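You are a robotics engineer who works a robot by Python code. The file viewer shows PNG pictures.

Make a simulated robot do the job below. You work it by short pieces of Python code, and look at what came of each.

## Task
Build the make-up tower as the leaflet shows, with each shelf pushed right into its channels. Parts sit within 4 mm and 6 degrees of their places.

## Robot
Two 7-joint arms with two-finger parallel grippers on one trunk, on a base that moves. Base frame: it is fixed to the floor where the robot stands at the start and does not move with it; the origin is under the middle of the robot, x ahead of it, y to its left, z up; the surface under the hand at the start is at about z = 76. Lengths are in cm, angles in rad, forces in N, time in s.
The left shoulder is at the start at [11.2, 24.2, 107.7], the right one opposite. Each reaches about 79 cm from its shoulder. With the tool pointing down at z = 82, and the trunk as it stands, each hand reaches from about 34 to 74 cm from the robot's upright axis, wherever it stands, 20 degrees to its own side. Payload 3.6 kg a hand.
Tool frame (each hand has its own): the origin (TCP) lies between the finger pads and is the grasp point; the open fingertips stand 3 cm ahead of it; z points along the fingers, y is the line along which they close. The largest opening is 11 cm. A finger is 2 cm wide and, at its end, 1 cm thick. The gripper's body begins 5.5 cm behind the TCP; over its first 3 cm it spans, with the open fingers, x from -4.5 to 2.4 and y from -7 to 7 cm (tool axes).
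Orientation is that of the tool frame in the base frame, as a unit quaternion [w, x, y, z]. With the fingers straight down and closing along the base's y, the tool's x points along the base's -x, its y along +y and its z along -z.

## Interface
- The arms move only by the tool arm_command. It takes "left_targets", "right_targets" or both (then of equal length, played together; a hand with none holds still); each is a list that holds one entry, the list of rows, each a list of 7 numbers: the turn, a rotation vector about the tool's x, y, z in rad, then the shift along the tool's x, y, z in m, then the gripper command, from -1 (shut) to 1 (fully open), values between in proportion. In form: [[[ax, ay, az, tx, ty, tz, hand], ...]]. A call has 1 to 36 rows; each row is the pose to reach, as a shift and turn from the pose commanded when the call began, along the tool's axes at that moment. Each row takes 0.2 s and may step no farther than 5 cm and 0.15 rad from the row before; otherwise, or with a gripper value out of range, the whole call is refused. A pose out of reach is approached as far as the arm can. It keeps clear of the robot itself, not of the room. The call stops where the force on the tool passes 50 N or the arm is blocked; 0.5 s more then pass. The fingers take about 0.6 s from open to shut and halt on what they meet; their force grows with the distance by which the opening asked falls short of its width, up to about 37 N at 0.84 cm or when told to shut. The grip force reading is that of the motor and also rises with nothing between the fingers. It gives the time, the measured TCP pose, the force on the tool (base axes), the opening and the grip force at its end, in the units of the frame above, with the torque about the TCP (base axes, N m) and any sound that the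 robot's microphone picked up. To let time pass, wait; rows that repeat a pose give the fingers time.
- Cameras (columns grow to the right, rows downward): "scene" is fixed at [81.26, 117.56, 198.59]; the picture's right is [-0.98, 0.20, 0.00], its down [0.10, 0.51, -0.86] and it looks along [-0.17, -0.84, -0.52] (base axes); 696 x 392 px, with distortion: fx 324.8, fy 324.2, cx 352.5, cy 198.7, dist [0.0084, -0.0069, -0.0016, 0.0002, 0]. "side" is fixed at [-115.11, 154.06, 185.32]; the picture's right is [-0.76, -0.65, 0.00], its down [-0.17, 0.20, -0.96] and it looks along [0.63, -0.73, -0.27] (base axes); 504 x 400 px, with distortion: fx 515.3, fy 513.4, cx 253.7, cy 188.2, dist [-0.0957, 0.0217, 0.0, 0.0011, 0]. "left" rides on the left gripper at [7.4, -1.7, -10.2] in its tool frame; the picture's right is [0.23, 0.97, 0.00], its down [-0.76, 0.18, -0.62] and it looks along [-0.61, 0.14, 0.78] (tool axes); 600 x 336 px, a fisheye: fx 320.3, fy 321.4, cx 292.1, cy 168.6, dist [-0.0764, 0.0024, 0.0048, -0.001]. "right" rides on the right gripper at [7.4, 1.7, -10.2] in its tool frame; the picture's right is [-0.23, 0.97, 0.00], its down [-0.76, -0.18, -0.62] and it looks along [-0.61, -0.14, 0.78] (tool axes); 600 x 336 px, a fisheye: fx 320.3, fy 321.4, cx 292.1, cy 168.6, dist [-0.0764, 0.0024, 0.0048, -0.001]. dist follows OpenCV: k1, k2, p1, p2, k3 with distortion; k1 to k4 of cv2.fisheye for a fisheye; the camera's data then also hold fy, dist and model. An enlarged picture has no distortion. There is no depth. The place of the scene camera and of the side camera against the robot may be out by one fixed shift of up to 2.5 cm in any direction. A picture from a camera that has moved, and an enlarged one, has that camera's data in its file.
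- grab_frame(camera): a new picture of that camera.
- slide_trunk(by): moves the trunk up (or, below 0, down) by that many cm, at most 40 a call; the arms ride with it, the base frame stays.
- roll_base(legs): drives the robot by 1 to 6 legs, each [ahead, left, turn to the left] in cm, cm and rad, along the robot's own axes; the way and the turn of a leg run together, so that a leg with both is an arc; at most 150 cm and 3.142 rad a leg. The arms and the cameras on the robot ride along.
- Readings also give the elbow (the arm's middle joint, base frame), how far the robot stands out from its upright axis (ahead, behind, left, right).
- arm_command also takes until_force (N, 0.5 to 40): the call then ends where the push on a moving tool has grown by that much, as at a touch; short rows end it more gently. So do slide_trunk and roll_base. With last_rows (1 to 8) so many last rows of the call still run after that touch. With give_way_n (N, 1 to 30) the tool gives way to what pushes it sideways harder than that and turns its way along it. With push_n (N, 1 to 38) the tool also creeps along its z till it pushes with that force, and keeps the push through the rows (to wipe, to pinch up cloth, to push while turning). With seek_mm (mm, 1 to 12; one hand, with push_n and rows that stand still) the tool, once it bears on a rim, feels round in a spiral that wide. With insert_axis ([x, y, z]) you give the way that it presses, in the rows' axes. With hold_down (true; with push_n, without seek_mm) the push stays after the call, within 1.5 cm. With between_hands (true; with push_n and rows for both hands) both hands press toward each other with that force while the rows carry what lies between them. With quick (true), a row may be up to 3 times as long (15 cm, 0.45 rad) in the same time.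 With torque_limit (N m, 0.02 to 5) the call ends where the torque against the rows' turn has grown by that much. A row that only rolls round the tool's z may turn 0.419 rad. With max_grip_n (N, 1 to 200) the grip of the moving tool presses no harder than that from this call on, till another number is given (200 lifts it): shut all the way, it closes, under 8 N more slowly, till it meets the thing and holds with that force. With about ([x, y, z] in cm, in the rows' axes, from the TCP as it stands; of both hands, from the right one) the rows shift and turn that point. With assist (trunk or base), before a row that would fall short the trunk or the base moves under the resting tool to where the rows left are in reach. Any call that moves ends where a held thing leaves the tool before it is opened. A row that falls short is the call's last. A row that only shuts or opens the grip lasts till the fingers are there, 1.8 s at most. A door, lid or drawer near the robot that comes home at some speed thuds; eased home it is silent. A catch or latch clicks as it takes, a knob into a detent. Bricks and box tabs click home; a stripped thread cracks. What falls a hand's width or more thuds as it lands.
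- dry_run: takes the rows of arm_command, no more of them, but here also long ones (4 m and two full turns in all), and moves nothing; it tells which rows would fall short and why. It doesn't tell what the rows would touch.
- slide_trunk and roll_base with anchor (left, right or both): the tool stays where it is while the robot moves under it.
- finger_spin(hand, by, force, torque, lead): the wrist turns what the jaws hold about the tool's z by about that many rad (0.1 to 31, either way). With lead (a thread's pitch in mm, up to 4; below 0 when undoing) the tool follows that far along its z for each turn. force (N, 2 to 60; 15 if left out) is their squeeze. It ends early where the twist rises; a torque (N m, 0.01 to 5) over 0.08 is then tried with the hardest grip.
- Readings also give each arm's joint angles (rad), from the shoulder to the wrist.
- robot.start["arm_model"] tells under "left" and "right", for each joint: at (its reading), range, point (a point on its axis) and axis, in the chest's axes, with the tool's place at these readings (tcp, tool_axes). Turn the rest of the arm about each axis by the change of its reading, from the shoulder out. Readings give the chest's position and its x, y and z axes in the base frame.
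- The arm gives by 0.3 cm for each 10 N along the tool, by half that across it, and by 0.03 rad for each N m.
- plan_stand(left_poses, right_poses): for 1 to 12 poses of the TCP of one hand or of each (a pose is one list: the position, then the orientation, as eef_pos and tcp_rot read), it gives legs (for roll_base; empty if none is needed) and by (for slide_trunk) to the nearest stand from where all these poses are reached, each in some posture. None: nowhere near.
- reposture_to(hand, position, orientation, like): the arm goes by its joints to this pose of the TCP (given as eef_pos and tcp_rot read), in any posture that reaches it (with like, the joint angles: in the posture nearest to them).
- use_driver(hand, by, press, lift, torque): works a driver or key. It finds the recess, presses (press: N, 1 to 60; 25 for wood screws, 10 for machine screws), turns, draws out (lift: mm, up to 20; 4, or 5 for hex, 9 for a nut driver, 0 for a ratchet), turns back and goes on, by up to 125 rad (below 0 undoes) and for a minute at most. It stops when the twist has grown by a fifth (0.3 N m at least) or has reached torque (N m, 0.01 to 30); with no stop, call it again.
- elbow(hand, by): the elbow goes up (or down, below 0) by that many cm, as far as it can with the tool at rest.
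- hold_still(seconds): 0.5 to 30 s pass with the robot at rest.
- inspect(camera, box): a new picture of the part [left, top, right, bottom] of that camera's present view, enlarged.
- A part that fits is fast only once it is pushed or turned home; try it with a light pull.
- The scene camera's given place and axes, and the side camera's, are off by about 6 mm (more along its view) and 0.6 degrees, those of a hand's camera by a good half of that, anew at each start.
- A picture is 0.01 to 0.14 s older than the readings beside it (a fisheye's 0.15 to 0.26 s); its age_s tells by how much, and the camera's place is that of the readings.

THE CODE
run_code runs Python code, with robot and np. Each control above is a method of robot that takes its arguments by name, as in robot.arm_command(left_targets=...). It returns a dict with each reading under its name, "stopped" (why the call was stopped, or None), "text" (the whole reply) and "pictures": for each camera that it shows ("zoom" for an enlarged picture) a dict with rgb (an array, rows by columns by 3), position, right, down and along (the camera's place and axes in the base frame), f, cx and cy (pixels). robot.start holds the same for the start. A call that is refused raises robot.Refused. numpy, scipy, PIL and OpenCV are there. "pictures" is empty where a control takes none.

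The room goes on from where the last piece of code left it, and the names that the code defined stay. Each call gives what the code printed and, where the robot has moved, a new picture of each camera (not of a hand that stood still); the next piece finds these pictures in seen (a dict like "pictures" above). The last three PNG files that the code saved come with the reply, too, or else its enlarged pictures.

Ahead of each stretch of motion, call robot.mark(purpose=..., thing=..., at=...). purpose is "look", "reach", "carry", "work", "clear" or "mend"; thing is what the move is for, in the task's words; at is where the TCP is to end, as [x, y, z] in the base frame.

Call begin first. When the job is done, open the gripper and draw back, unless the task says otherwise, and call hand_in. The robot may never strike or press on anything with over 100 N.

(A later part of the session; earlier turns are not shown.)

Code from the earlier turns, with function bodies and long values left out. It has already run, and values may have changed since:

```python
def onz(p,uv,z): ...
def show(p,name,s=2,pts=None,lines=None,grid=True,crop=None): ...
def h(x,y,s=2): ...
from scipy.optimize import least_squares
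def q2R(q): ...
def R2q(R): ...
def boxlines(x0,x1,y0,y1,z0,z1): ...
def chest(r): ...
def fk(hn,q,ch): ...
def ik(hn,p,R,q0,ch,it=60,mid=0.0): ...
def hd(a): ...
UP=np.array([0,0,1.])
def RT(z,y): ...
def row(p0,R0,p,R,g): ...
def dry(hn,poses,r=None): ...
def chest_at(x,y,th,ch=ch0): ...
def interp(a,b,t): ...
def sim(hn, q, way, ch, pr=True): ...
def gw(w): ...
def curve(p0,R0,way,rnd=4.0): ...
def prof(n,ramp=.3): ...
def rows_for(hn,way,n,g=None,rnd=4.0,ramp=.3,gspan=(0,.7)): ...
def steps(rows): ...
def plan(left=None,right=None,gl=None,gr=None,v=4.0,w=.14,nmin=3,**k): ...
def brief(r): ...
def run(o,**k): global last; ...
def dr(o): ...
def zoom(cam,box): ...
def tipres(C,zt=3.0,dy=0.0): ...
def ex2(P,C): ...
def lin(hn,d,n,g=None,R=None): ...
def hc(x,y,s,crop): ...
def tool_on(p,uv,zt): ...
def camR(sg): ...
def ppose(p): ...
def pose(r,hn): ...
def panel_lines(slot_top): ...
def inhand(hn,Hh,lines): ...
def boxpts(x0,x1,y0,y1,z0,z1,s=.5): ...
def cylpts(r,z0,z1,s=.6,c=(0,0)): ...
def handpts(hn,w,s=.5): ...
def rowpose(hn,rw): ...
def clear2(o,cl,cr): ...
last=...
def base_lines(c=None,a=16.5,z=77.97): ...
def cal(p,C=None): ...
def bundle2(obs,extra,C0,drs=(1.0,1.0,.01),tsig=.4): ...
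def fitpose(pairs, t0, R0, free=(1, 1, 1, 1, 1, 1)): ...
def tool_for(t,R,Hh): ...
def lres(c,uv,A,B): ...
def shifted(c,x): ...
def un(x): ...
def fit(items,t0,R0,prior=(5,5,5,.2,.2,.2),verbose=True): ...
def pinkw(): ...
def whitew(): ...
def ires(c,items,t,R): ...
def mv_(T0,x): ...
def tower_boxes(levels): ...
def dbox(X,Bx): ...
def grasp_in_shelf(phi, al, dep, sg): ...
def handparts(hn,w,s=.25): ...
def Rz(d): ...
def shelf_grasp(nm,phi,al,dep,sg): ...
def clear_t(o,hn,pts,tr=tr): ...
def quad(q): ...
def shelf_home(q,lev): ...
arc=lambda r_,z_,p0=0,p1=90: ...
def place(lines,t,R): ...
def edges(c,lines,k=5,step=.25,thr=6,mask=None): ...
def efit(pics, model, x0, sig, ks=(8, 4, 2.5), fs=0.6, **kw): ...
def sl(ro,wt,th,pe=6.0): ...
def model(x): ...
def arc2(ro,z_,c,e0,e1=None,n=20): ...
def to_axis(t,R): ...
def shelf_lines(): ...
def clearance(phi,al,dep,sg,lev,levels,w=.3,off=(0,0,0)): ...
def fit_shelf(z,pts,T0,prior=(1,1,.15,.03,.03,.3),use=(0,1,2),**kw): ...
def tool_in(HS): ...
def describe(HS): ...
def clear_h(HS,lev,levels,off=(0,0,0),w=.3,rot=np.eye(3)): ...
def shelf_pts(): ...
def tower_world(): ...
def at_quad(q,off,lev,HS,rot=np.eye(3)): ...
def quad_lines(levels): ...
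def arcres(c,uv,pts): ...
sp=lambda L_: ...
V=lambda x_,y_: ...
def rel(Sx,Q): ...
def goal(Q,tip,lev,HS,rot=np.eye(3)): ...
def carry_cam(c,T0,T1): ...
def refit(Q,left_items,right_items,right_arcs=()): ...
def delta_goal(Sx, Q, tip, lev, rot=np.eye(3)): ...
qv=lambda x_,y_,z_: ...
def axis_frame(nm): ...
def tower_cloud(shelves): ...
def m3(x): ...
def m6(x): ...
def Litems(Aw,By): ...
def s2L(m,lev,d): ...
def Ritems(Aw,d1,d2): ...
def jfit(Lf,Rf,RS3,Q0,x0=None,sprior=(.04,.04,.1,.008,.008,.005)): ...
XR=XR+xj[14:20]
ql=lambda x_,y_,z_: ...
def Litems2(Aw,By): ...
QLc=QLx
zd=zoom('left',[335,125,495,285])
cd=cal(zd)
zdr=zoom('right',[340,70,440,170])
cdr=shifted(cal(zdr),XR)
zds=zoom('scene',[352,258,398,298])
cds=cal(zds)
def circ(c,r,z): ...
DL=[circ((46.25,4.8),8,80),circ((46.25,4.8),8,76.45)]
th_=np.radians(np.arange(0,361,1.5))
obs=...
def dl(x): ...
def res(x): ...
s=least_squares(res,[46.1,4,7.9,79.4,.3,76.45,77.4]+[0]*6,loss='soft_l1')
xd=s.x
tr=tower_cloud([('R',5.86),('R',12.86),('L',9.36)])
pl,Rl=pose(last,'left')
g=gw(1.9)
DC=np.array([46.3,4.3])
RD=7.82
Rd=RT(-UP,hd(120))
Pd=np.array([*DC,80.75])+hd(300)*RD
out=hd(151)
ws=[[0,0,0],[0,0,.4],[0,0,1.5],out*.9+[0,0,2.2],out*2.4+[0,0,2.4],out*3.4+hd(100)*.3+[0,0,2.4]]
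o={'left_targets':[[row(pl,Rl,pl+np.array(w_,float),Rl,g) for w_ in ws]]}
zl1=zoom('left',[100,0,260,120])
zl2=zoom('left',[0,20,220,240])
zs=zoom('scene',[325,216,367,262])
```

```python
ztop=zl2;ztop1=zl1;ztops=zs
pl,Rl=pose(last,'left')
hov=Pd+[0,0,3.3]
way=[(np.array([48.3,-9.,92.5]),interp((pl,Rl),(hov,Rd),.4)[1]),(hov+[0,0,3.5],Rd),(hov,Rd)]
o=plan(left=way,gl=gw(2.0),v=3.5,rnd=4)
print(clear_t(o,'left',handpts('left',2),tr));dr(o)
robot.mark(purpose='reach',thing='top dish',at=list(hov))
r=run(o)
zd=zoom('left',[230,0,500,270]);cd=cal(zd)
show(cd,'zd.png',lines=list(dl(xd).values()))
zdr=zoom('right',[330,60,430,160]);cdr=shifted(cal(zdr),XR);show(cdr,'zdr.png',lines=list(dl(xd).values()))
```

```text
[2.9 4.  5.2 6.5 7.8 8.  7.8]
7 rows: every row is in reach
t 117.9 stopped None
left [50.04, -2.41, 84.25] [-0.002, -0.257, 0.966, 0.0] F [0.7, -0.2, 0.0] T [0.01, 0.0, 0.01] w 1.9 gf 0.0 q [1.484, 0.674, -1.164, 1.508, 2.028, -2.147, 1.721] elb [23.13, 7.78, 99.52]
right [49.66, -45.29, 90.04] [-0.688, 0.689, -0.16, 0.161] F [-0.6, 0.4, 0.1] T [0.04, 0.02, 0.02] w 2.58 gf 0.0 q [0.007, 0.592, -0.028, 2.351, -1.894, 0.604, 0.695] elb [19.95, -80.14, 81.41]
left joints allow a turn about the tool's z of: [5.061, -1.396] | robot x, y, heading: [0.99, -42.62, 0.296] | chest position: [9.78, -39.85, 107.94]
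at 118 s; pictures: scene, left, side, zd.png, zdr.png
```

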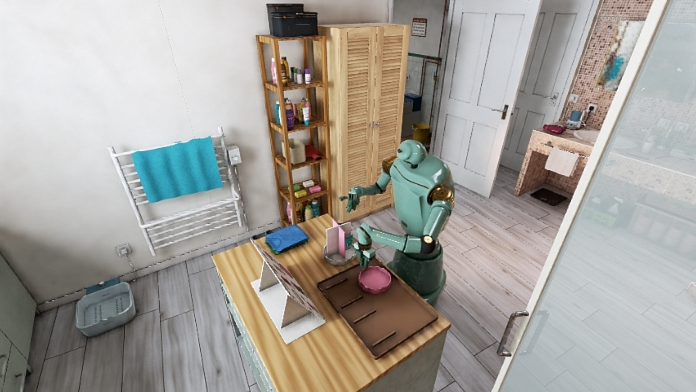

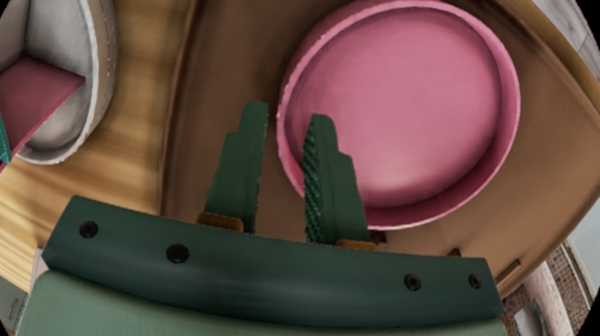

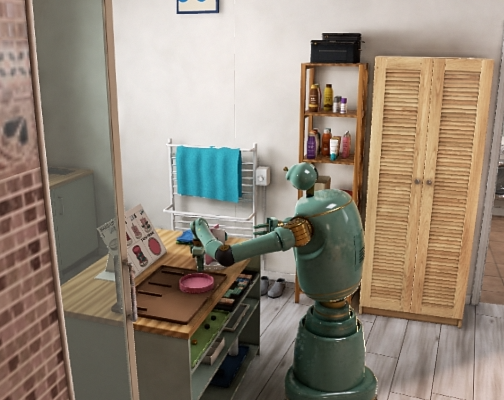

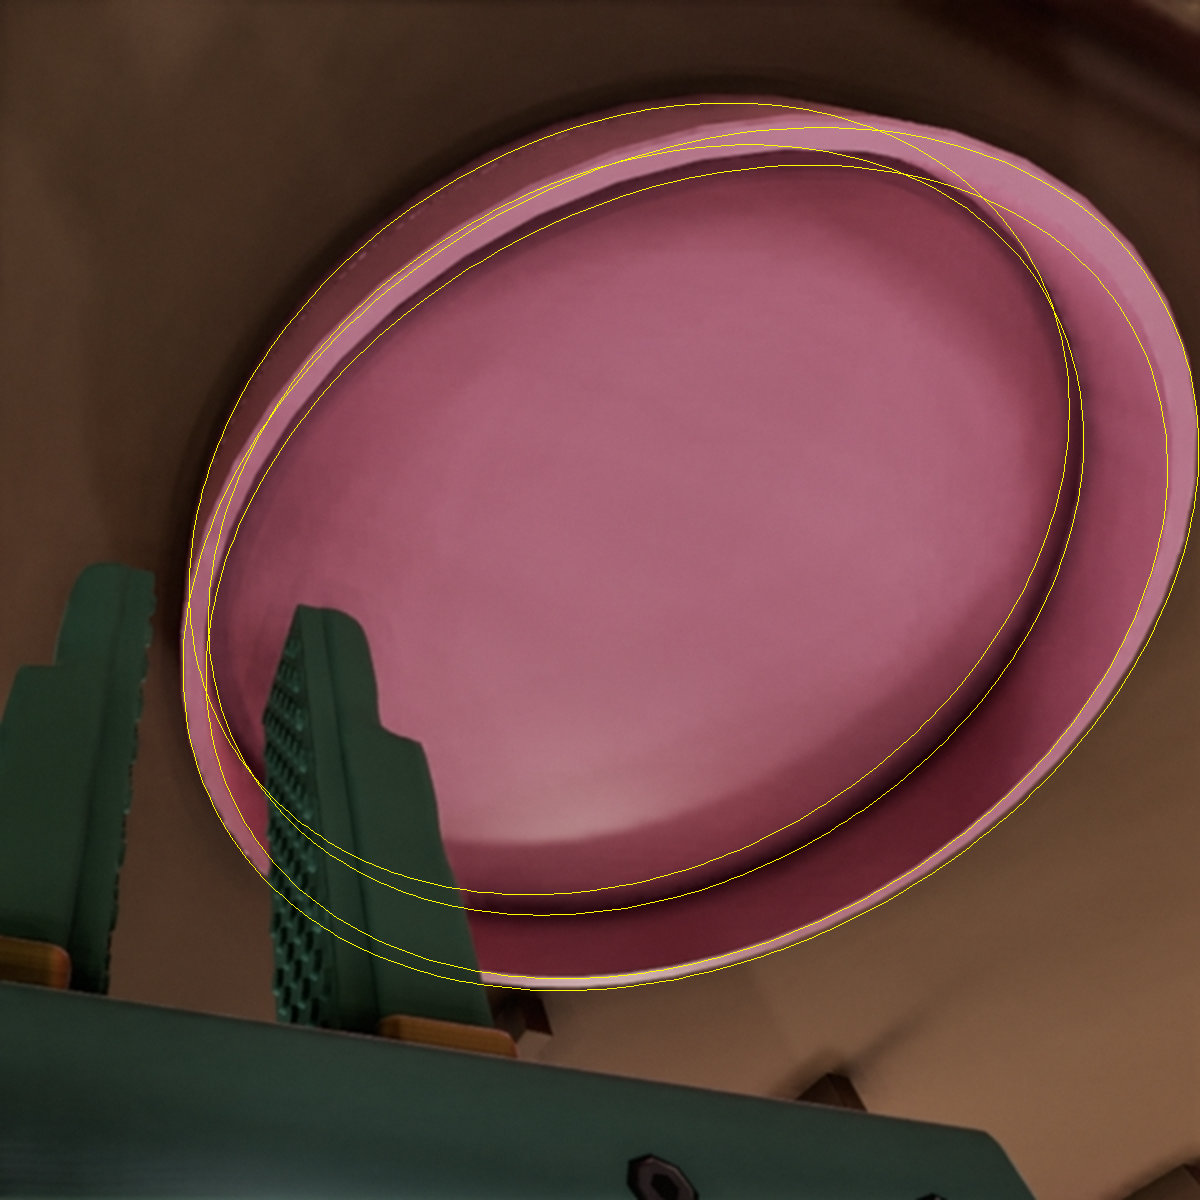

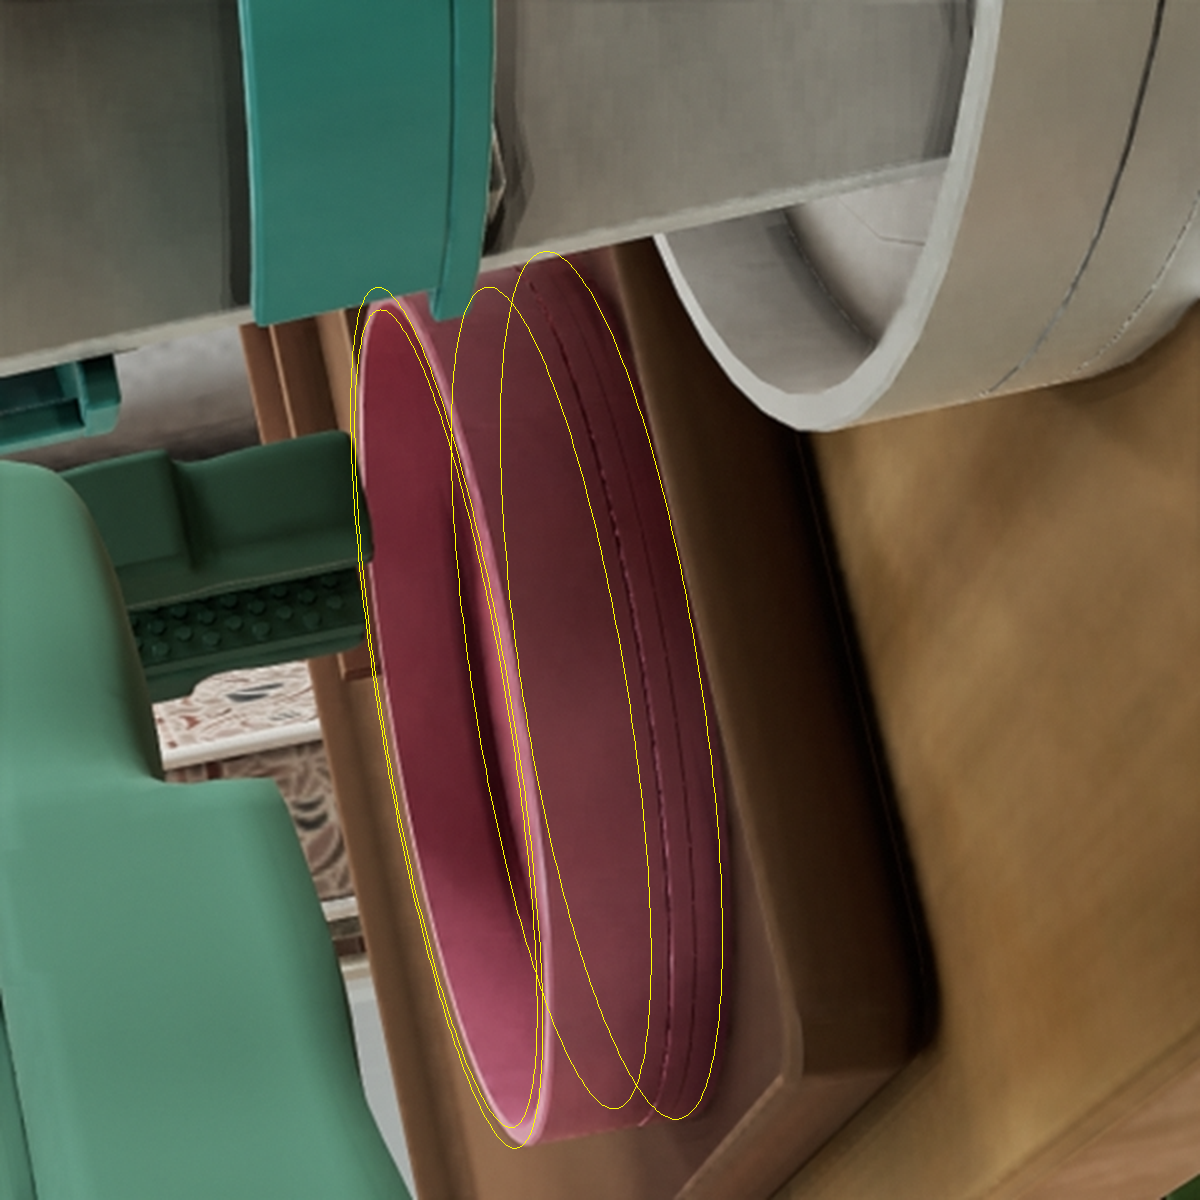

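```python
thd=np.radians(np.arange(0,361,6))
def dcirc(r,z,a0=0,a1=360,st=6):
    t=np.radians(np.arange(a0,a1+.1,st));return np.stack([r*np.cos(t),r*np.sin(t),np.full_like(t,z)],1)
DH=2.97
D0=(np.array([46.2,4.3,76.26]),np.eye(3))
def md(x): return [place([dcirc(8.0,DH),dcirc(7.62,DH)],*mv_(D0,np.array([x[0],x[1],x[2],x[3],x[4],0])))]
x=efit([cd],md,[0]*5,[.4,.4,.2,.01,.01],ks=(8,5,3,2.5))
D1=mv_(D0,np.array([*x,0]));print(D1)
show(cd,'zd.png',lines=md(x)[0])
```

```text
n [292] med 0.37 x [ 0.063 -0.101 -0.056  0.001 -0.009]
(array([46.263,  4.199, 76.204]), array([[ 1.   , -0.   , -0.009],
       [-0.   ,  1.   , -0.001],
       [ 0.009,  0.001,  1.   ]]))
at 118 s; pictures: zd.png
```

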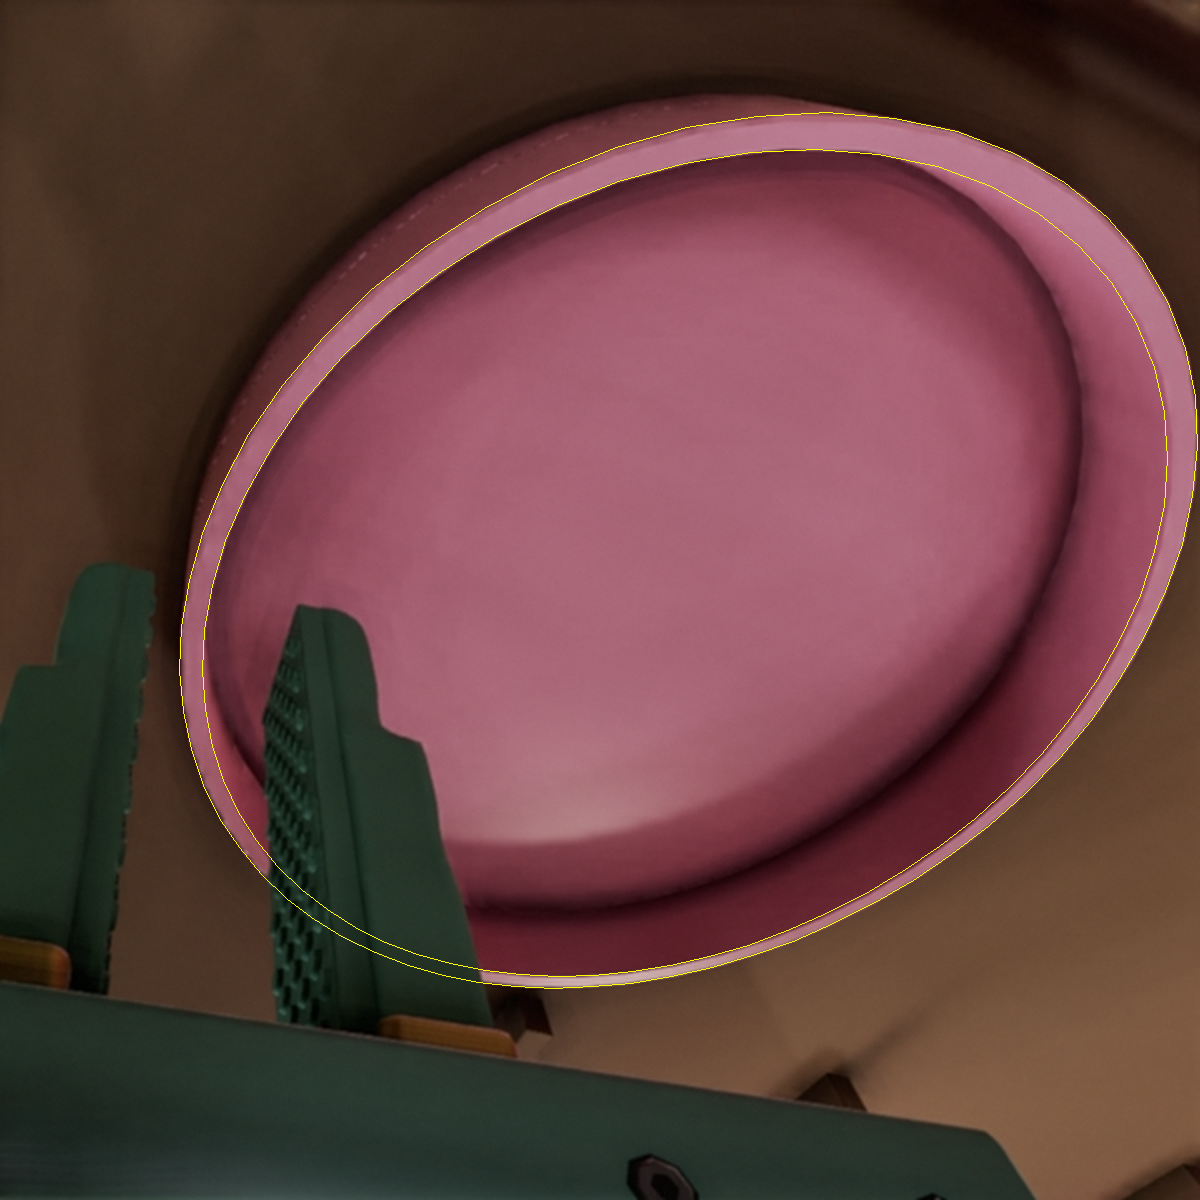

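```python
pl,Rl=pose(last,'left')
Pd=np.array([46.24,4.2,80.75])+hd(300)*7.76
print(Pd-pl)
robot.mark(purpose='reach',thing='top dish',at=list(Pd))
rows=[row(pl,Rl,*interp((pl,Rl),(Pd,Rd),s),g_) for s,g_ in((.2,gw(1.9)),(.55,gw(1.7)),(.85,gw(1.5)),(1,gw(1.3)),(1,-1))]
r=run({'left_targets':[rows]},until_force=8)
zd=zoom('left',[250,0,540,290]);cd=cal(zd);D0=D1
x=efit([cd],md,[0]*5,[.4,.4,.2,.01,.01],ks=(8,5,3,2.5))
D2=mv_(D0,np.array([*x,0]));print(D2)
show(cd,'zd.png',lines=md(x)[0])
zdr=zoom('right',[330,60,430,160]);show(zdr,'zdr.png')
```

```text
[ 0.081 -0.12  -3.464]
t 120.0 stopped None
left [50.2, -2.65, 80.67] [0.002, -0.261, 0.965, 0.0] F [0.0, -0.7, 0.1] T [0.05, 0.0, -0.05] w 0.29 gf 36.9 q [1.408, 0.654, -1.154, 1.482, 1.918, -2.065, 1.665] elb [22.86, 6.97, 97.76]
right [49.66, -45.29, 90.03] [-0.688, 0.689, -0.16, 0.161] F [0.2, 0.5, 0.3] T [-0.01, -0.03, 0.02] w 2.58 gf 0.1 q [0.007, 0.592, -0.028, 2.351, -1.894, 0.604, 0.695] elb [19.95, -80.14, 81.41]
left joints allow a turn about the tool's z of: [4.887, -1.396] | robot x, y, heading: [0.99, -42.62, 0.296] | chest position: [9.78, -39.85, 107.94]
n [220] med 0.27 x [ 0.025 -0.164  0.151  0.     0.004]
(array([46.288,  4.035, 76.355]), array([[ 1.   , -0.   , -0.005],
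       [-0.   ,  1.   , -0.002],
       [ 0.005,  0.002,  1.   ]]))
at 120 s; pictures: scene, left, side, zd.png, zdr.png
```

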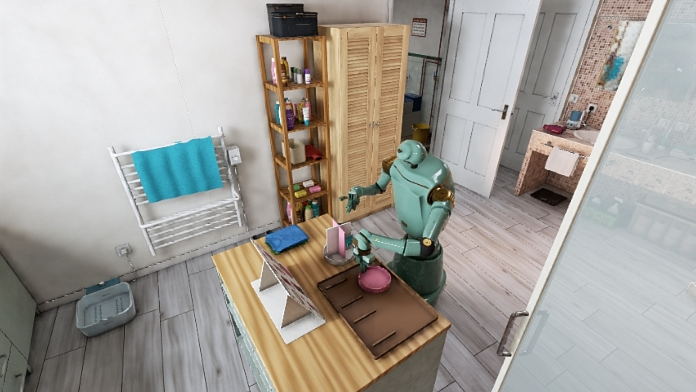

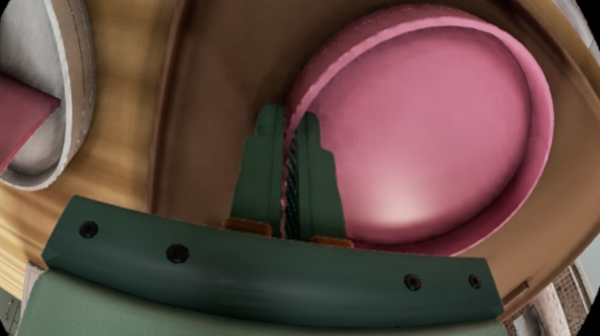

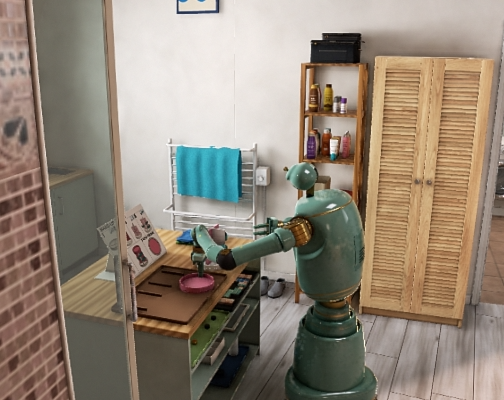

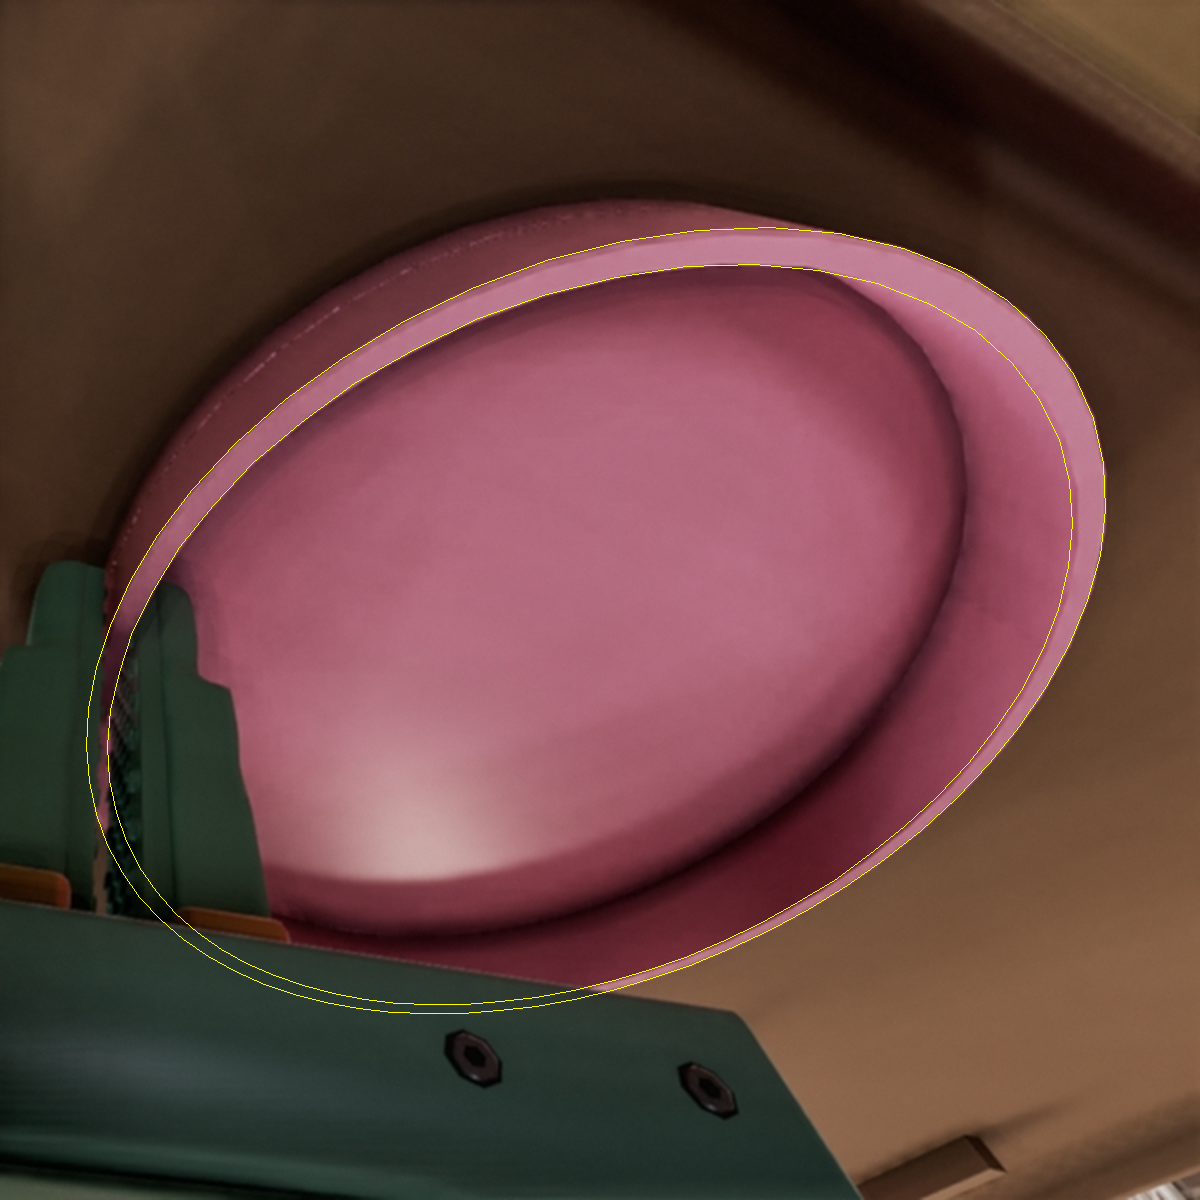

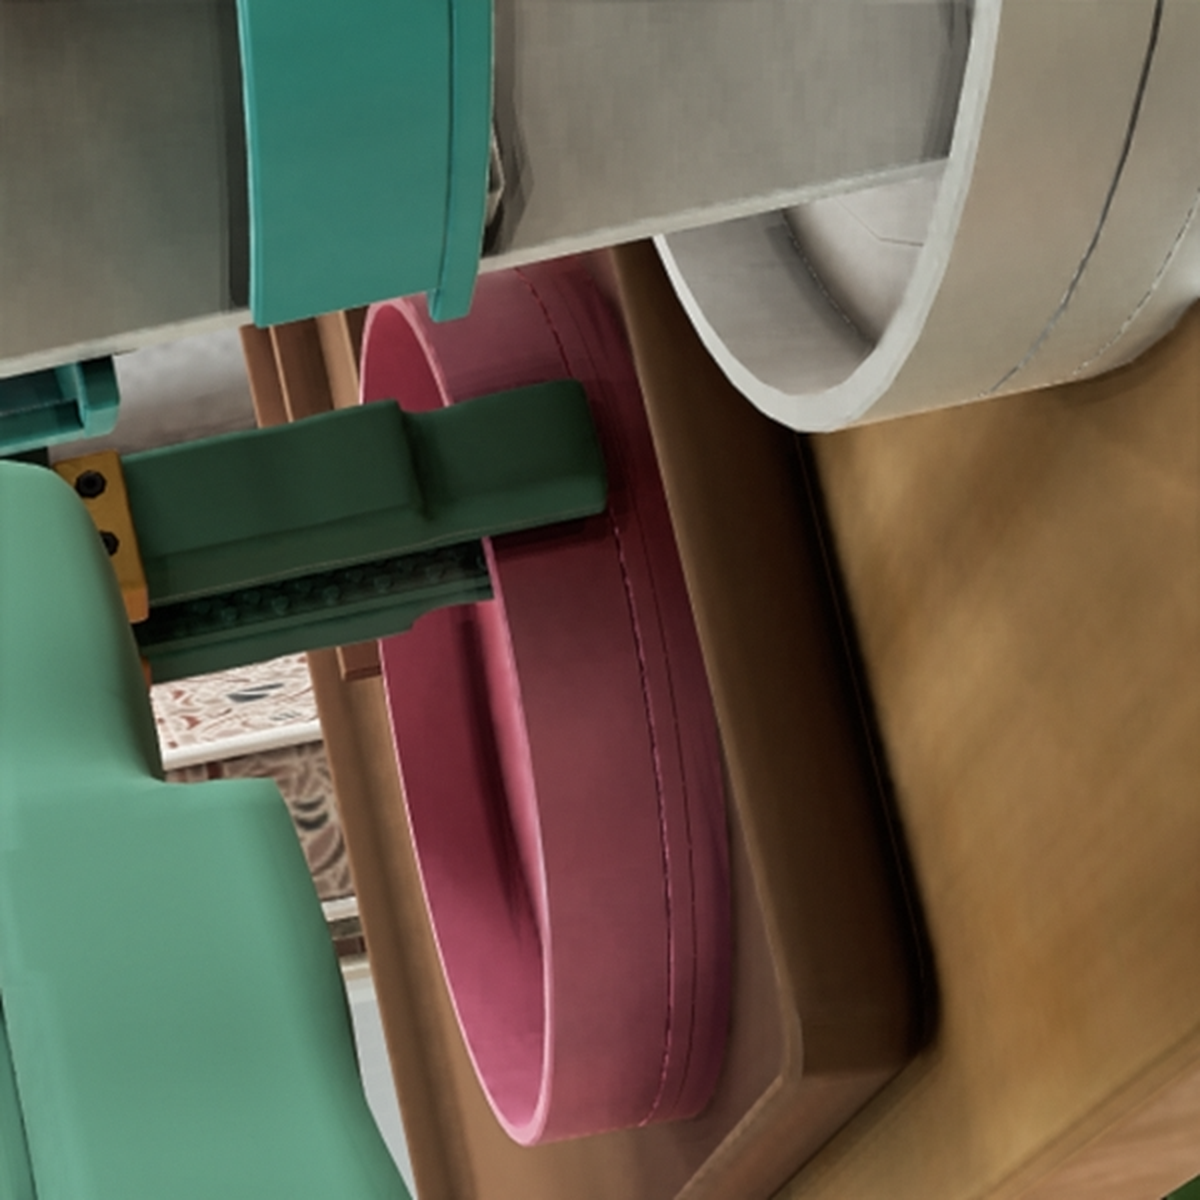

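```python
pl,Rl=pose(last,'left')
D2=(D2[0],np.eye(3))
HD=(Rl.T@(D2[0]-pl),Rl.T@D2[1])
AX=np.array([60.05,-20.6])
ph,Rh=tool_for(np.array([*AX,100.3]),np.eye(3),HD);print(ph)
way=[(pl+[0,0,12],Rl),(np.array([53.5,-8.5,105.5]),Rl),(ph,Rh)]
o=plan(left=way,v=3.6,rnd=6);dr(o)
dp=np.vstack([dcirc(r_,z_) for r_,z_ in((8,0),(8,1.5),(8,3),(6,0),(4,0),(2,0))])@HD[1].T+HD[0]
print(clear_t(o,'left',handpts('left',.4),tr),clear_t(o,'left',dp,tr))
for ang in(0,-45,35):
    sim('left',np.array(last['left_joint angles']),[('a',*way[0],None),('b',*way[1],None),('c',*way[2],None),('in%d'%ang,*tool_for(np.array([*AX,94.7]),Rz(ang),HD),None)],chest(last))
```

```text
[ 63.996 -27.349 104.745]
18 rows: left hand would fall short: row 16, 17, 18 (row 16: the arm is stretched; short by 2.0 cm and 0.0 rad; no clear posture reaches the last pose from here; it does with the base 10.0 cm ahead and 0.0 to the left; it does with the tool turned by [0.262, -0.454, 0.0] rad about the base axes; with assist the robot looks for a place from which the rows are in reach)
[7.4 7.4 7.7 8.2 7.9 8.1 9.2 8.6 7.8 7.3 6.8 6.7 6.6 6.5 6.4 6.3 6.3 6.3] [11.1 11.1 11.2 11.7 12.4 11.7 11.2  9.6  8.2  6.9  5.7  5.3  5.1  5.   4.9  4.9  4.8  4.8]
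a            [ 1.7   0.68 -1.23  1.5   2.28 -2.29  1.86] err 0.000 marg 0.57 elb [ 24.   8. 105.] wr [ 50.  -3. 112.]
b            [ 2.06  0.45 -1.38  1.23  2.63 -2.46  2.01] err 0.000 marg 0.24 elb [ 29.   3. 115.] wr [ 53.  -8. 125.]
c            [ 1.95 -0.39 -0.23  0.36  1.28 -2.54  1.78] err 0.169 marg 0.01 elb [ 35. -20. 114.] wr [ 62. -24. 124.]
in0          [ 1.85 -0.4  -0.37  0.39  1.33 -2.44  1.73] err 0.168 marg 0.00 elb [ 35. -20. 111.] wr [ 63. -26. 118.]
a            [ 1.7   0.68 -1.23  1.5   2.28 -2.29  1.86] err 0.000 marg 0.57 elb [ 24.   8. 105.] wr [ 50.  -3. 112.]
b            [ 2.06  0.45 -1.38  1.23  2.63 -2.46  2.01] err 0.000 marg 0.24 elb [ 29.   3. 115.] wr [ 53.  -8. 125.]
c            [ 1.95 -0.39 -0.23  0.36  1.28 -2.54  1.78] err 0.169 marg 0.01 elb [ 35. -20. 114.] wr [ 62. -24. 124.]
in-45        [ 1.82 -0.1  -1.1   0.96  2.29 -2.54  1.46] err 0.164 marg 0.00 elb [ 36. -13. 108.] wr [ 58. -28. 118.]
a            [ 1.7   0.68 -1.23  1.5   2.28 -2.29  1.86] err 0.000 marg 0.57 elb [ 24.   8. 105.] wr [ 50.  -3. 112.]
b            [ 2.06  0.45 -1.38  1.23  2.63 -2.46  2.01] err 0.000 marg 0.24 elb [ 29.   3. 115.] wr [ 53.  -8. 125.]
c            [ 1.95 -0.39 -0.23  0.36  1.28 -2.54  1.78] err 0.169 marg 0.01 elb [ 35. -20. 114.] wr [ 62. -24. 124.]
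in35         [ 1.85 -0.32 -0.34  0.36  1.16 -2.33  2.18] err 0.175 marg 0.02 elb [ 36. -18. 111.] wr [ 63. -21. 118.]
at 120 s; pictures: scene, side
```

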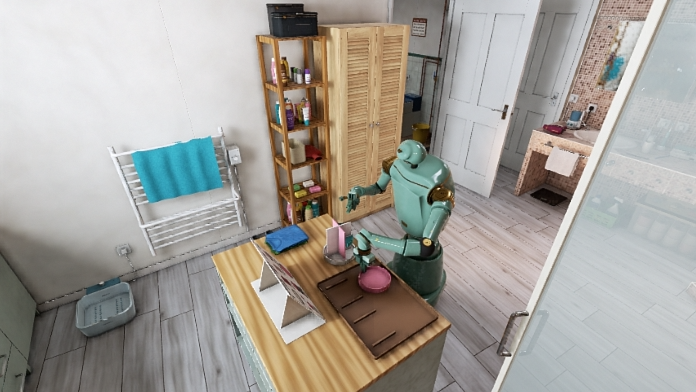

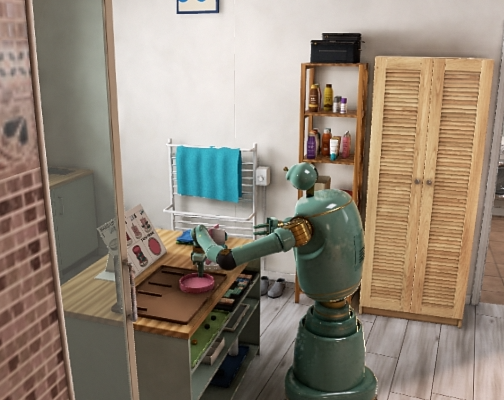

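```python
pl,Rl=pose(last,'left')
p1,R1=tool_for(np.array([47.,2.,89.]),Rz(-22),HD)
p2,R2=tool_for(np.array([50.,-3.,100.]),Rz(-48),HD)
p3,R3_=tool_for(np.array([54.5,-11.5,100.8]),Rz(-65),HD)
way=[(pl+[0,0,4],Rl),(p1,R1),(p2,R2),(p3,R3_)]
o=plan(left=way,v=3.6,rnd=6);dr(o)
print(clear_t(o,'left',handpts('left',.4),tr),clear_t(o,'left',dp,tr))
print([rowpose('left',x)[0].round(1).tolist() for x in o['left_targets'][0]])
q3=sim('left',np.array(last['left_joint angles']),[('w',*w_,None) for w_ in way],chest(last))
for ang in(-40,-60,-90,-120,-140):
    sim('left',q3,[('h%d'%ang,*tool_for(np.array([*AX,98]),Rz(ang),HD),None),('in%d'%ang,*tool_for(np.array([*AX,94.7]),Rz(ang),HD),None)],chest(last))
```

```text
13 rows: every row is in reach
[ 7.4  7.4  7.7  7.2  7.   8.5 10.1  9.9 10.   9.8  9.1  8.3  8. ] [11.1 11.1 11.  11.4 11.  10.1  9.1  7.3  5.7  5.   5.1  5.2  5.3]
[[50.2, -2.7, 81.5], [50.2, -2.7, 83.1], [49.9, -3.2, 85.4], [49.3, -4.1, 88.5], [48.7, -5.2, 91.7], [48.2, -6.4, 94.8], [47.9, -7.7, 97.9], [47.9, -9.1, 100.9], [48.1, -11.1, 103.1], [48.6, -13.5, 104.6], [49.3, -15.7, 105.0], [49.8, -17.3, 105.2], [50.1, -17.9, 105.2]]
w            [ 1.5   0.67 -1.17  1.51  2.04 -2.15  1.74] err 0.000 marg 0.71 elb [ 23.   8. 100.] wr [ 50.  -3. 104.]
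w            [ 1.69  0.69 -1.2   1.65  2.35 -2.35  1.64] err 0.000 marg 0.51 elb [ 24.   8. 105.] wr [ 48.  -6. 112.]
w            [ 2.01  0.58 -1.31  1.58  2.71 -2.48  1.41] err 0.000 marg 0.16 elb [ 26.   6. 113.] wr [ 48. -10. 123.]
w            [ 2.08  0.37 -1.38  1.46  2.67 -2.38  1.13] err 0.000 marg 0.16 elb [ 30.   1. 115.] wr [ 50. -18. 124.]
h-40         [ 2.06 -0.1  -1.45  0.83  2.48 -2.25  1.3 ] err 0.000 marg 0.20 elb [ 35. -13. 115.] wr [ 59. -28. 121.]
in-40        [ 2.   -0.08 -1.47  0.9   2.41 -2.17  1.28] err 0.000 marg 0.30 elb [ 35. -12. 113.] wr [ 59. -28. 118.]
h-60         [ 2.03  0.01 -1.38  1.06  2.5  -2.3   1.11] err 0.000 marg 0.20 elb [ 34. -10. 114.] wr [ 56. -27. 121.]
in-60        [ 1.95  0.03 -1.38  1.12  2.4  -2.25  1.1 ] err 0.000 marg 0.37 elb [ 35.  -9. 112.] wr [ 56. -27. 118.]
h-90         [ 1.96  0.15 -1.29  1.29  2.54 -2.42  0.76] err 0.000 marg 0.20 elb [ 34.  -5. 112.] wr [ 53. -24. 121.]
in-90        [ 1.88  0.16 -1.28  1.34  2.45 -2.39  0.74] err 0.000 marg 0.32 elb [ 34.  -5. 110.] wr [ 53. -24. 118.]
h-120        [ 1.91  0.25 -1.22  1.38  2.6  -2.54  0.3 ] err 0.000 marg 0.19 elb [ 32.  -2. 111.] wr [ 52. -21. 121.]
in-120       [ 1.84  0.26 -1.22  1.43  2.49 -2.48  0.26] err 0.000 marg 0.27 elb [ 32.  -2. 109.] wr [ 52. -21. 118.]
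h-140        [ 1.9   0.29 -1.2   1.37  2.6  -2.58 -0.08] err 0.000 marg 0.19 elb [ 32.  -1. 110.] wr [ 53. -18. 121.]
in-140       [ 1.83  0.31 -1.21  1.41  2.49 -2.49 -0.15] err 0.000 marg 0.27 elb [ 32.  -1. 108.] wr [ 53. -18. 118.]
at 120 s; pictures: scene, side
```

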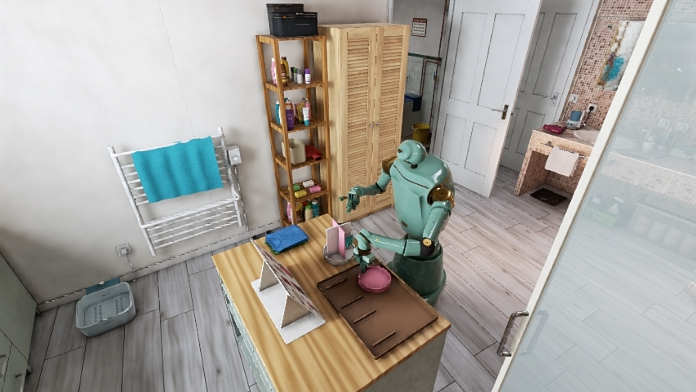

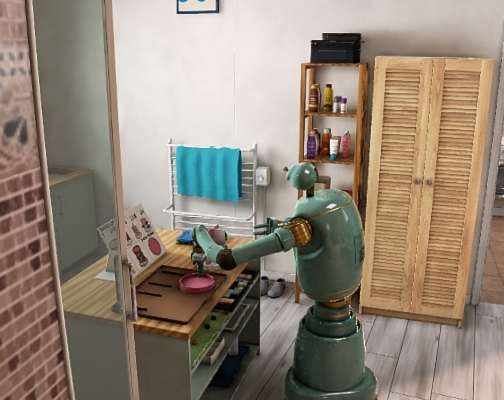

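```python
p3,R3_=tool_for(np.array([54.5,-11.5,100.8]),Rz(-60),HD)
way=[(pl+[0,0,4],Rl),(p1,R1),(p2,R2),(p3,R3_)]
o=plan(left=way,v=3.0,rnd=6)
robot.mark(purpose='carry',thing='top dish',at=list(p3))
r=run(o)
pl,Rl=pose(last,'left');Dn=(pl+Rl@HD[0],Rl@HD[1])
zd=zoom('left',[250,0,540,290]);cd=cal(zd);D0=Dn
x=efit([cd],md,[0]*5,[.4,.4,.3,.03,.03],ks=(12,8,5,3,2.5))
D3=mv_(D0,np.array([*x,0]));print(D3)
show(cd,'zd.png',lines=md(x)[0])
gr_=robot.grab_frame(camera='right')['pictures']['right'];gr_['cam']='right';show(gr_,'gr.png')
zu=zoom('right',[170,50,310,190]);show(zu,'zu.png')
```

```text
t 123.5 stopped None
left [50.69, -18.25, 105.13] [0.001, 0.256, 0.967, 0.0] F [0.6, 1.1, -0.4] T [-0.08, 0.04, 0.03] w 0.29 gf 37.1 q [2.059, 0.353, -1.351, 1.442, 2.67, -2.416, 1.246] elb [30.23, 0.09, 114.62]
right [49.67, -45.29, 90.03] [-0.688, 0.689, -0.16, 0.161] F [0.5, 0.5, 0.4] T [0.0, 0.0, 0.0] w 2.58 gf 0.0 q [0.009, 0.593, -0.024, 2.356, -1.901, 0.606, 0.703] elb [19.96, -80.1, 81.67]
left joints allow a turn about the tool's z of: [4.538, -2.443] | robot x, y, heading: [0.99, -42.62, 0.296] | chest position: [9.77, -40.0, 107.77]
n [176] med 0.27 x [-0.237  0.063  0.005 -0.008  0.005]
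(array([ 54.187, -11.514, 100.626]), array([[ 0.501,  0.865,  0.004],
       [-0.865,  0.501,  0.004],
       [ 0.002, -0.006,  1.   ]]))
at 124 s; pictures: scene, left, side, zd.png, gr.png, zu.png
```

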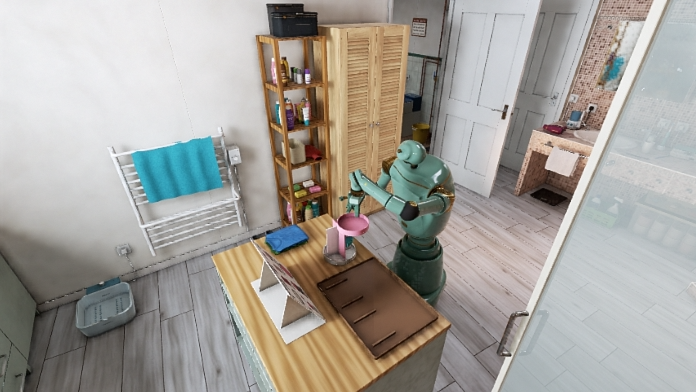

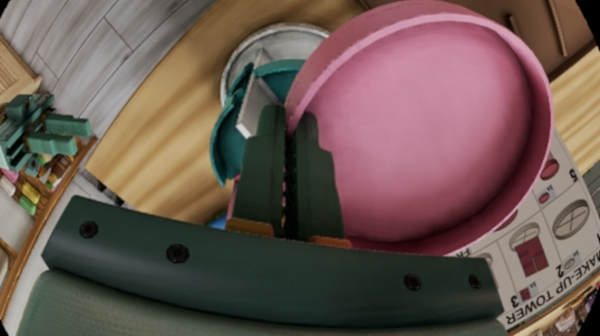

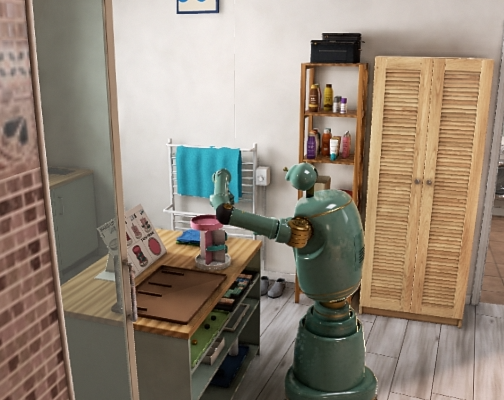

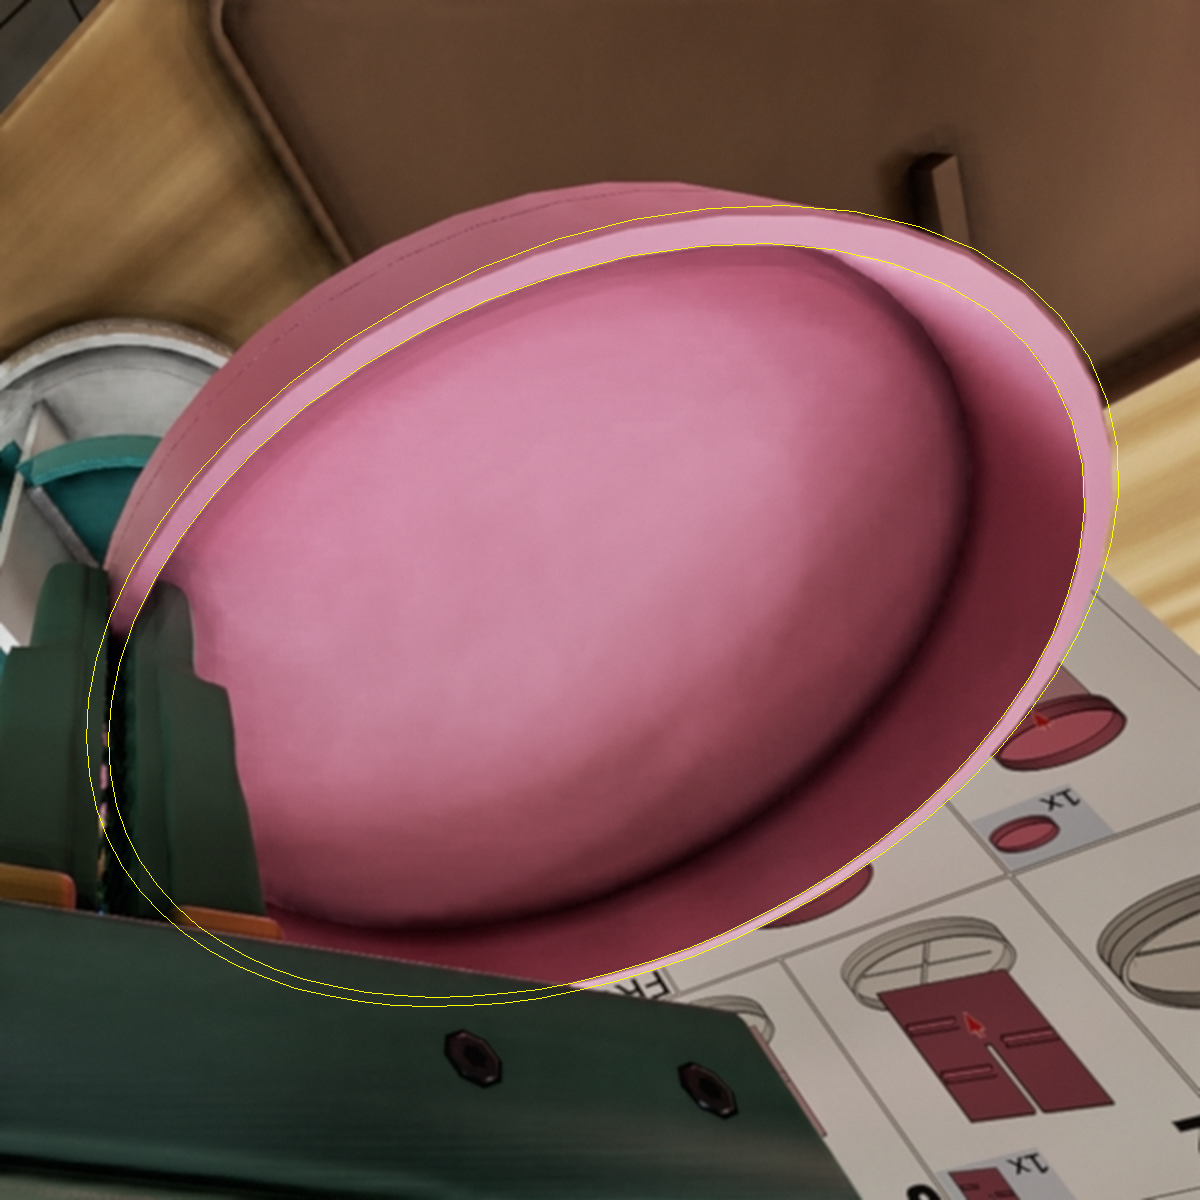

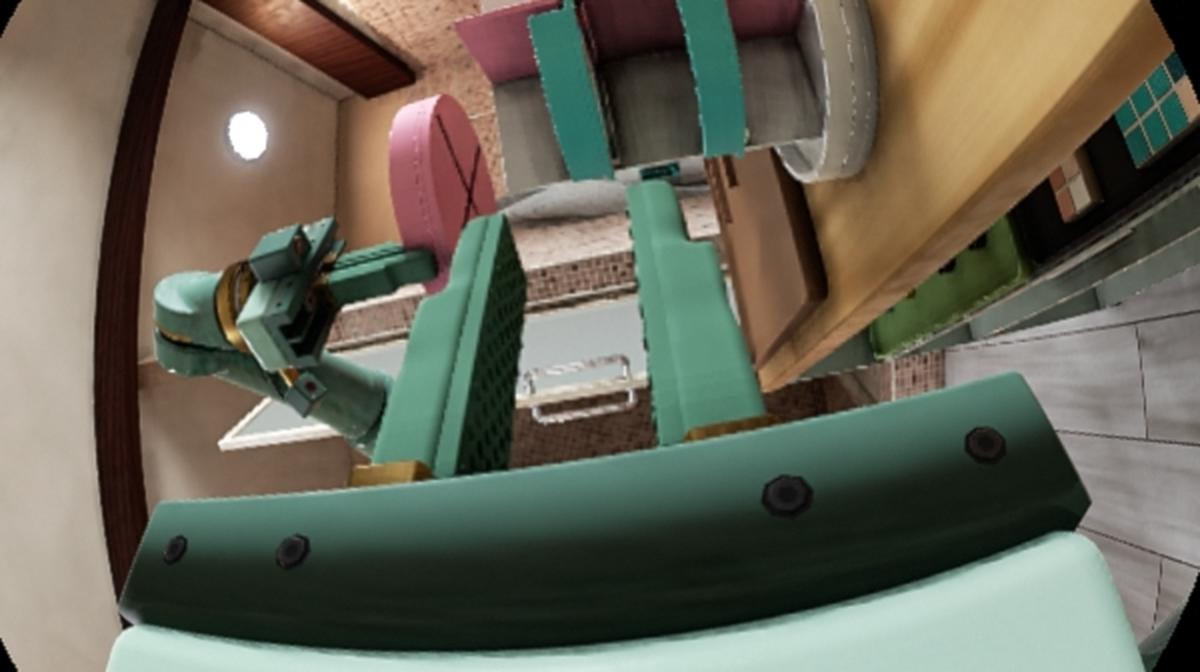

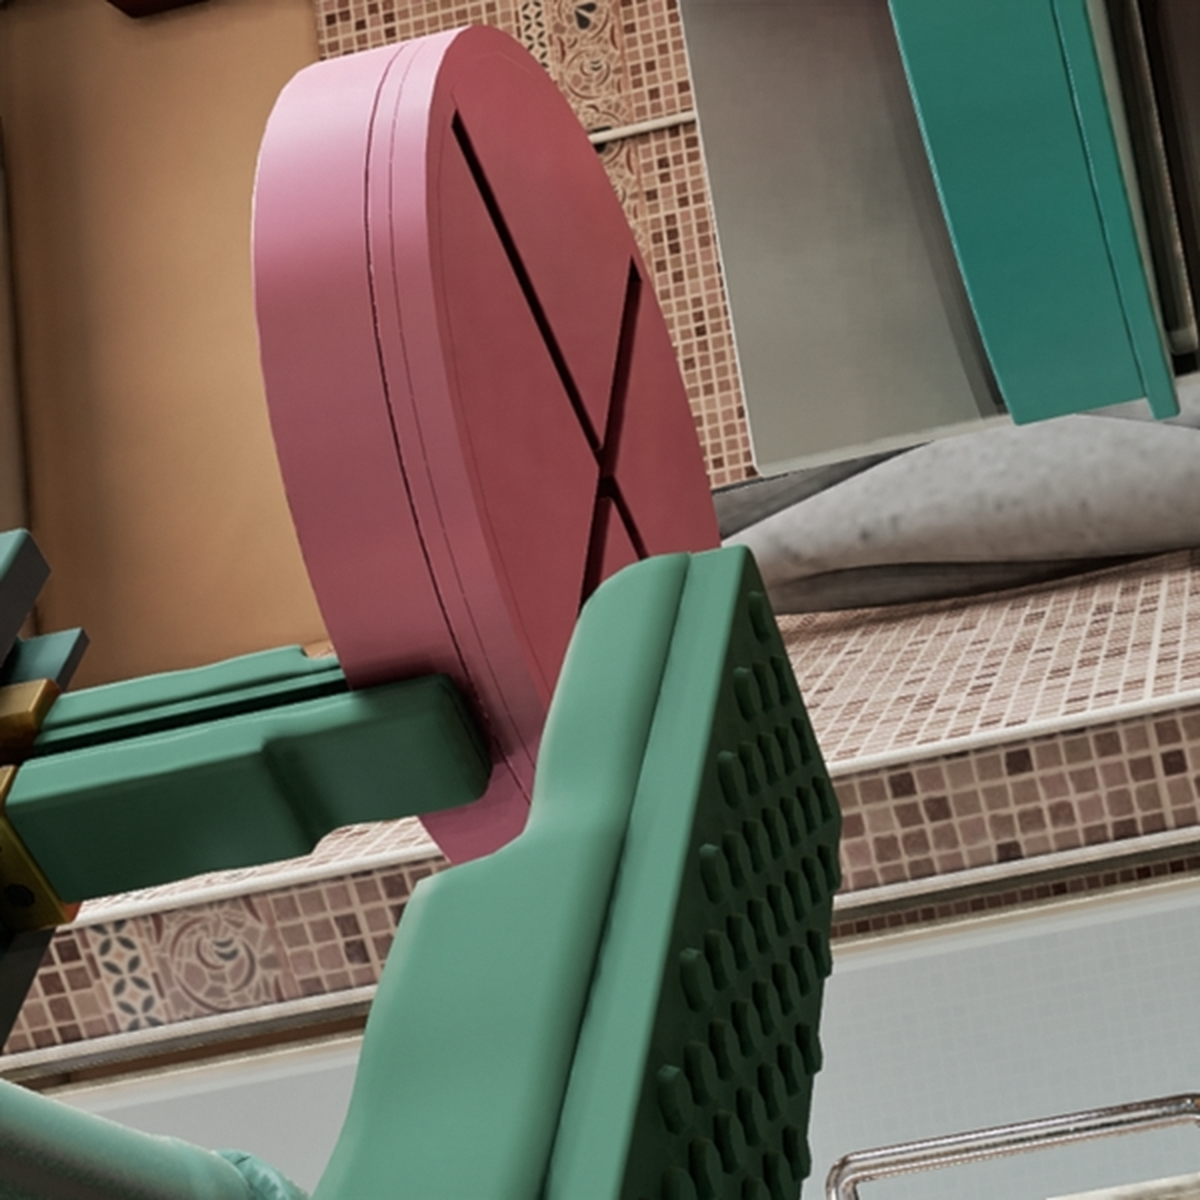

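```python
zu1=zoom('right',[200,45,268,113]);show(zu1,'zu1.png')
cu=shifted(cal(zu),XR)
for nm,uv in(('end1',(456,116)),('end2',(637,262)),('ctr',(606,466)),('a',(645,556)),('b',(591,596))):
    P=onz(cu,h(*uv),D3[0][2]);d_=P-D3[0];print(nm,P.round(2),np.degrees(np.arctan2(d_[1],d_[0])).round(1),np.hypot(*d_[:2]).round(2))
show(cu,'zu.png',lines=place([dcirc(8,0),dcirc(8,DH)],*D3)+place(quad_lines([12.86]),QLc[0],QLc[1]@Rz(90)))
```

```text
end1 [ 60.27 -14.8  100.63] -28.4 6.92
end2 [ 58.7   -4.22 100.63] 58.3 8.58
ctr [ 54.41 -10.57 100.63] 76.8 0.97
a [ 52.65  -9.26 100.63] 124.4 2.73
b [ 52.09 -13.67 100.63] -134.1 3.01
at 124 s; pictures: zu1.png, zu.png
```

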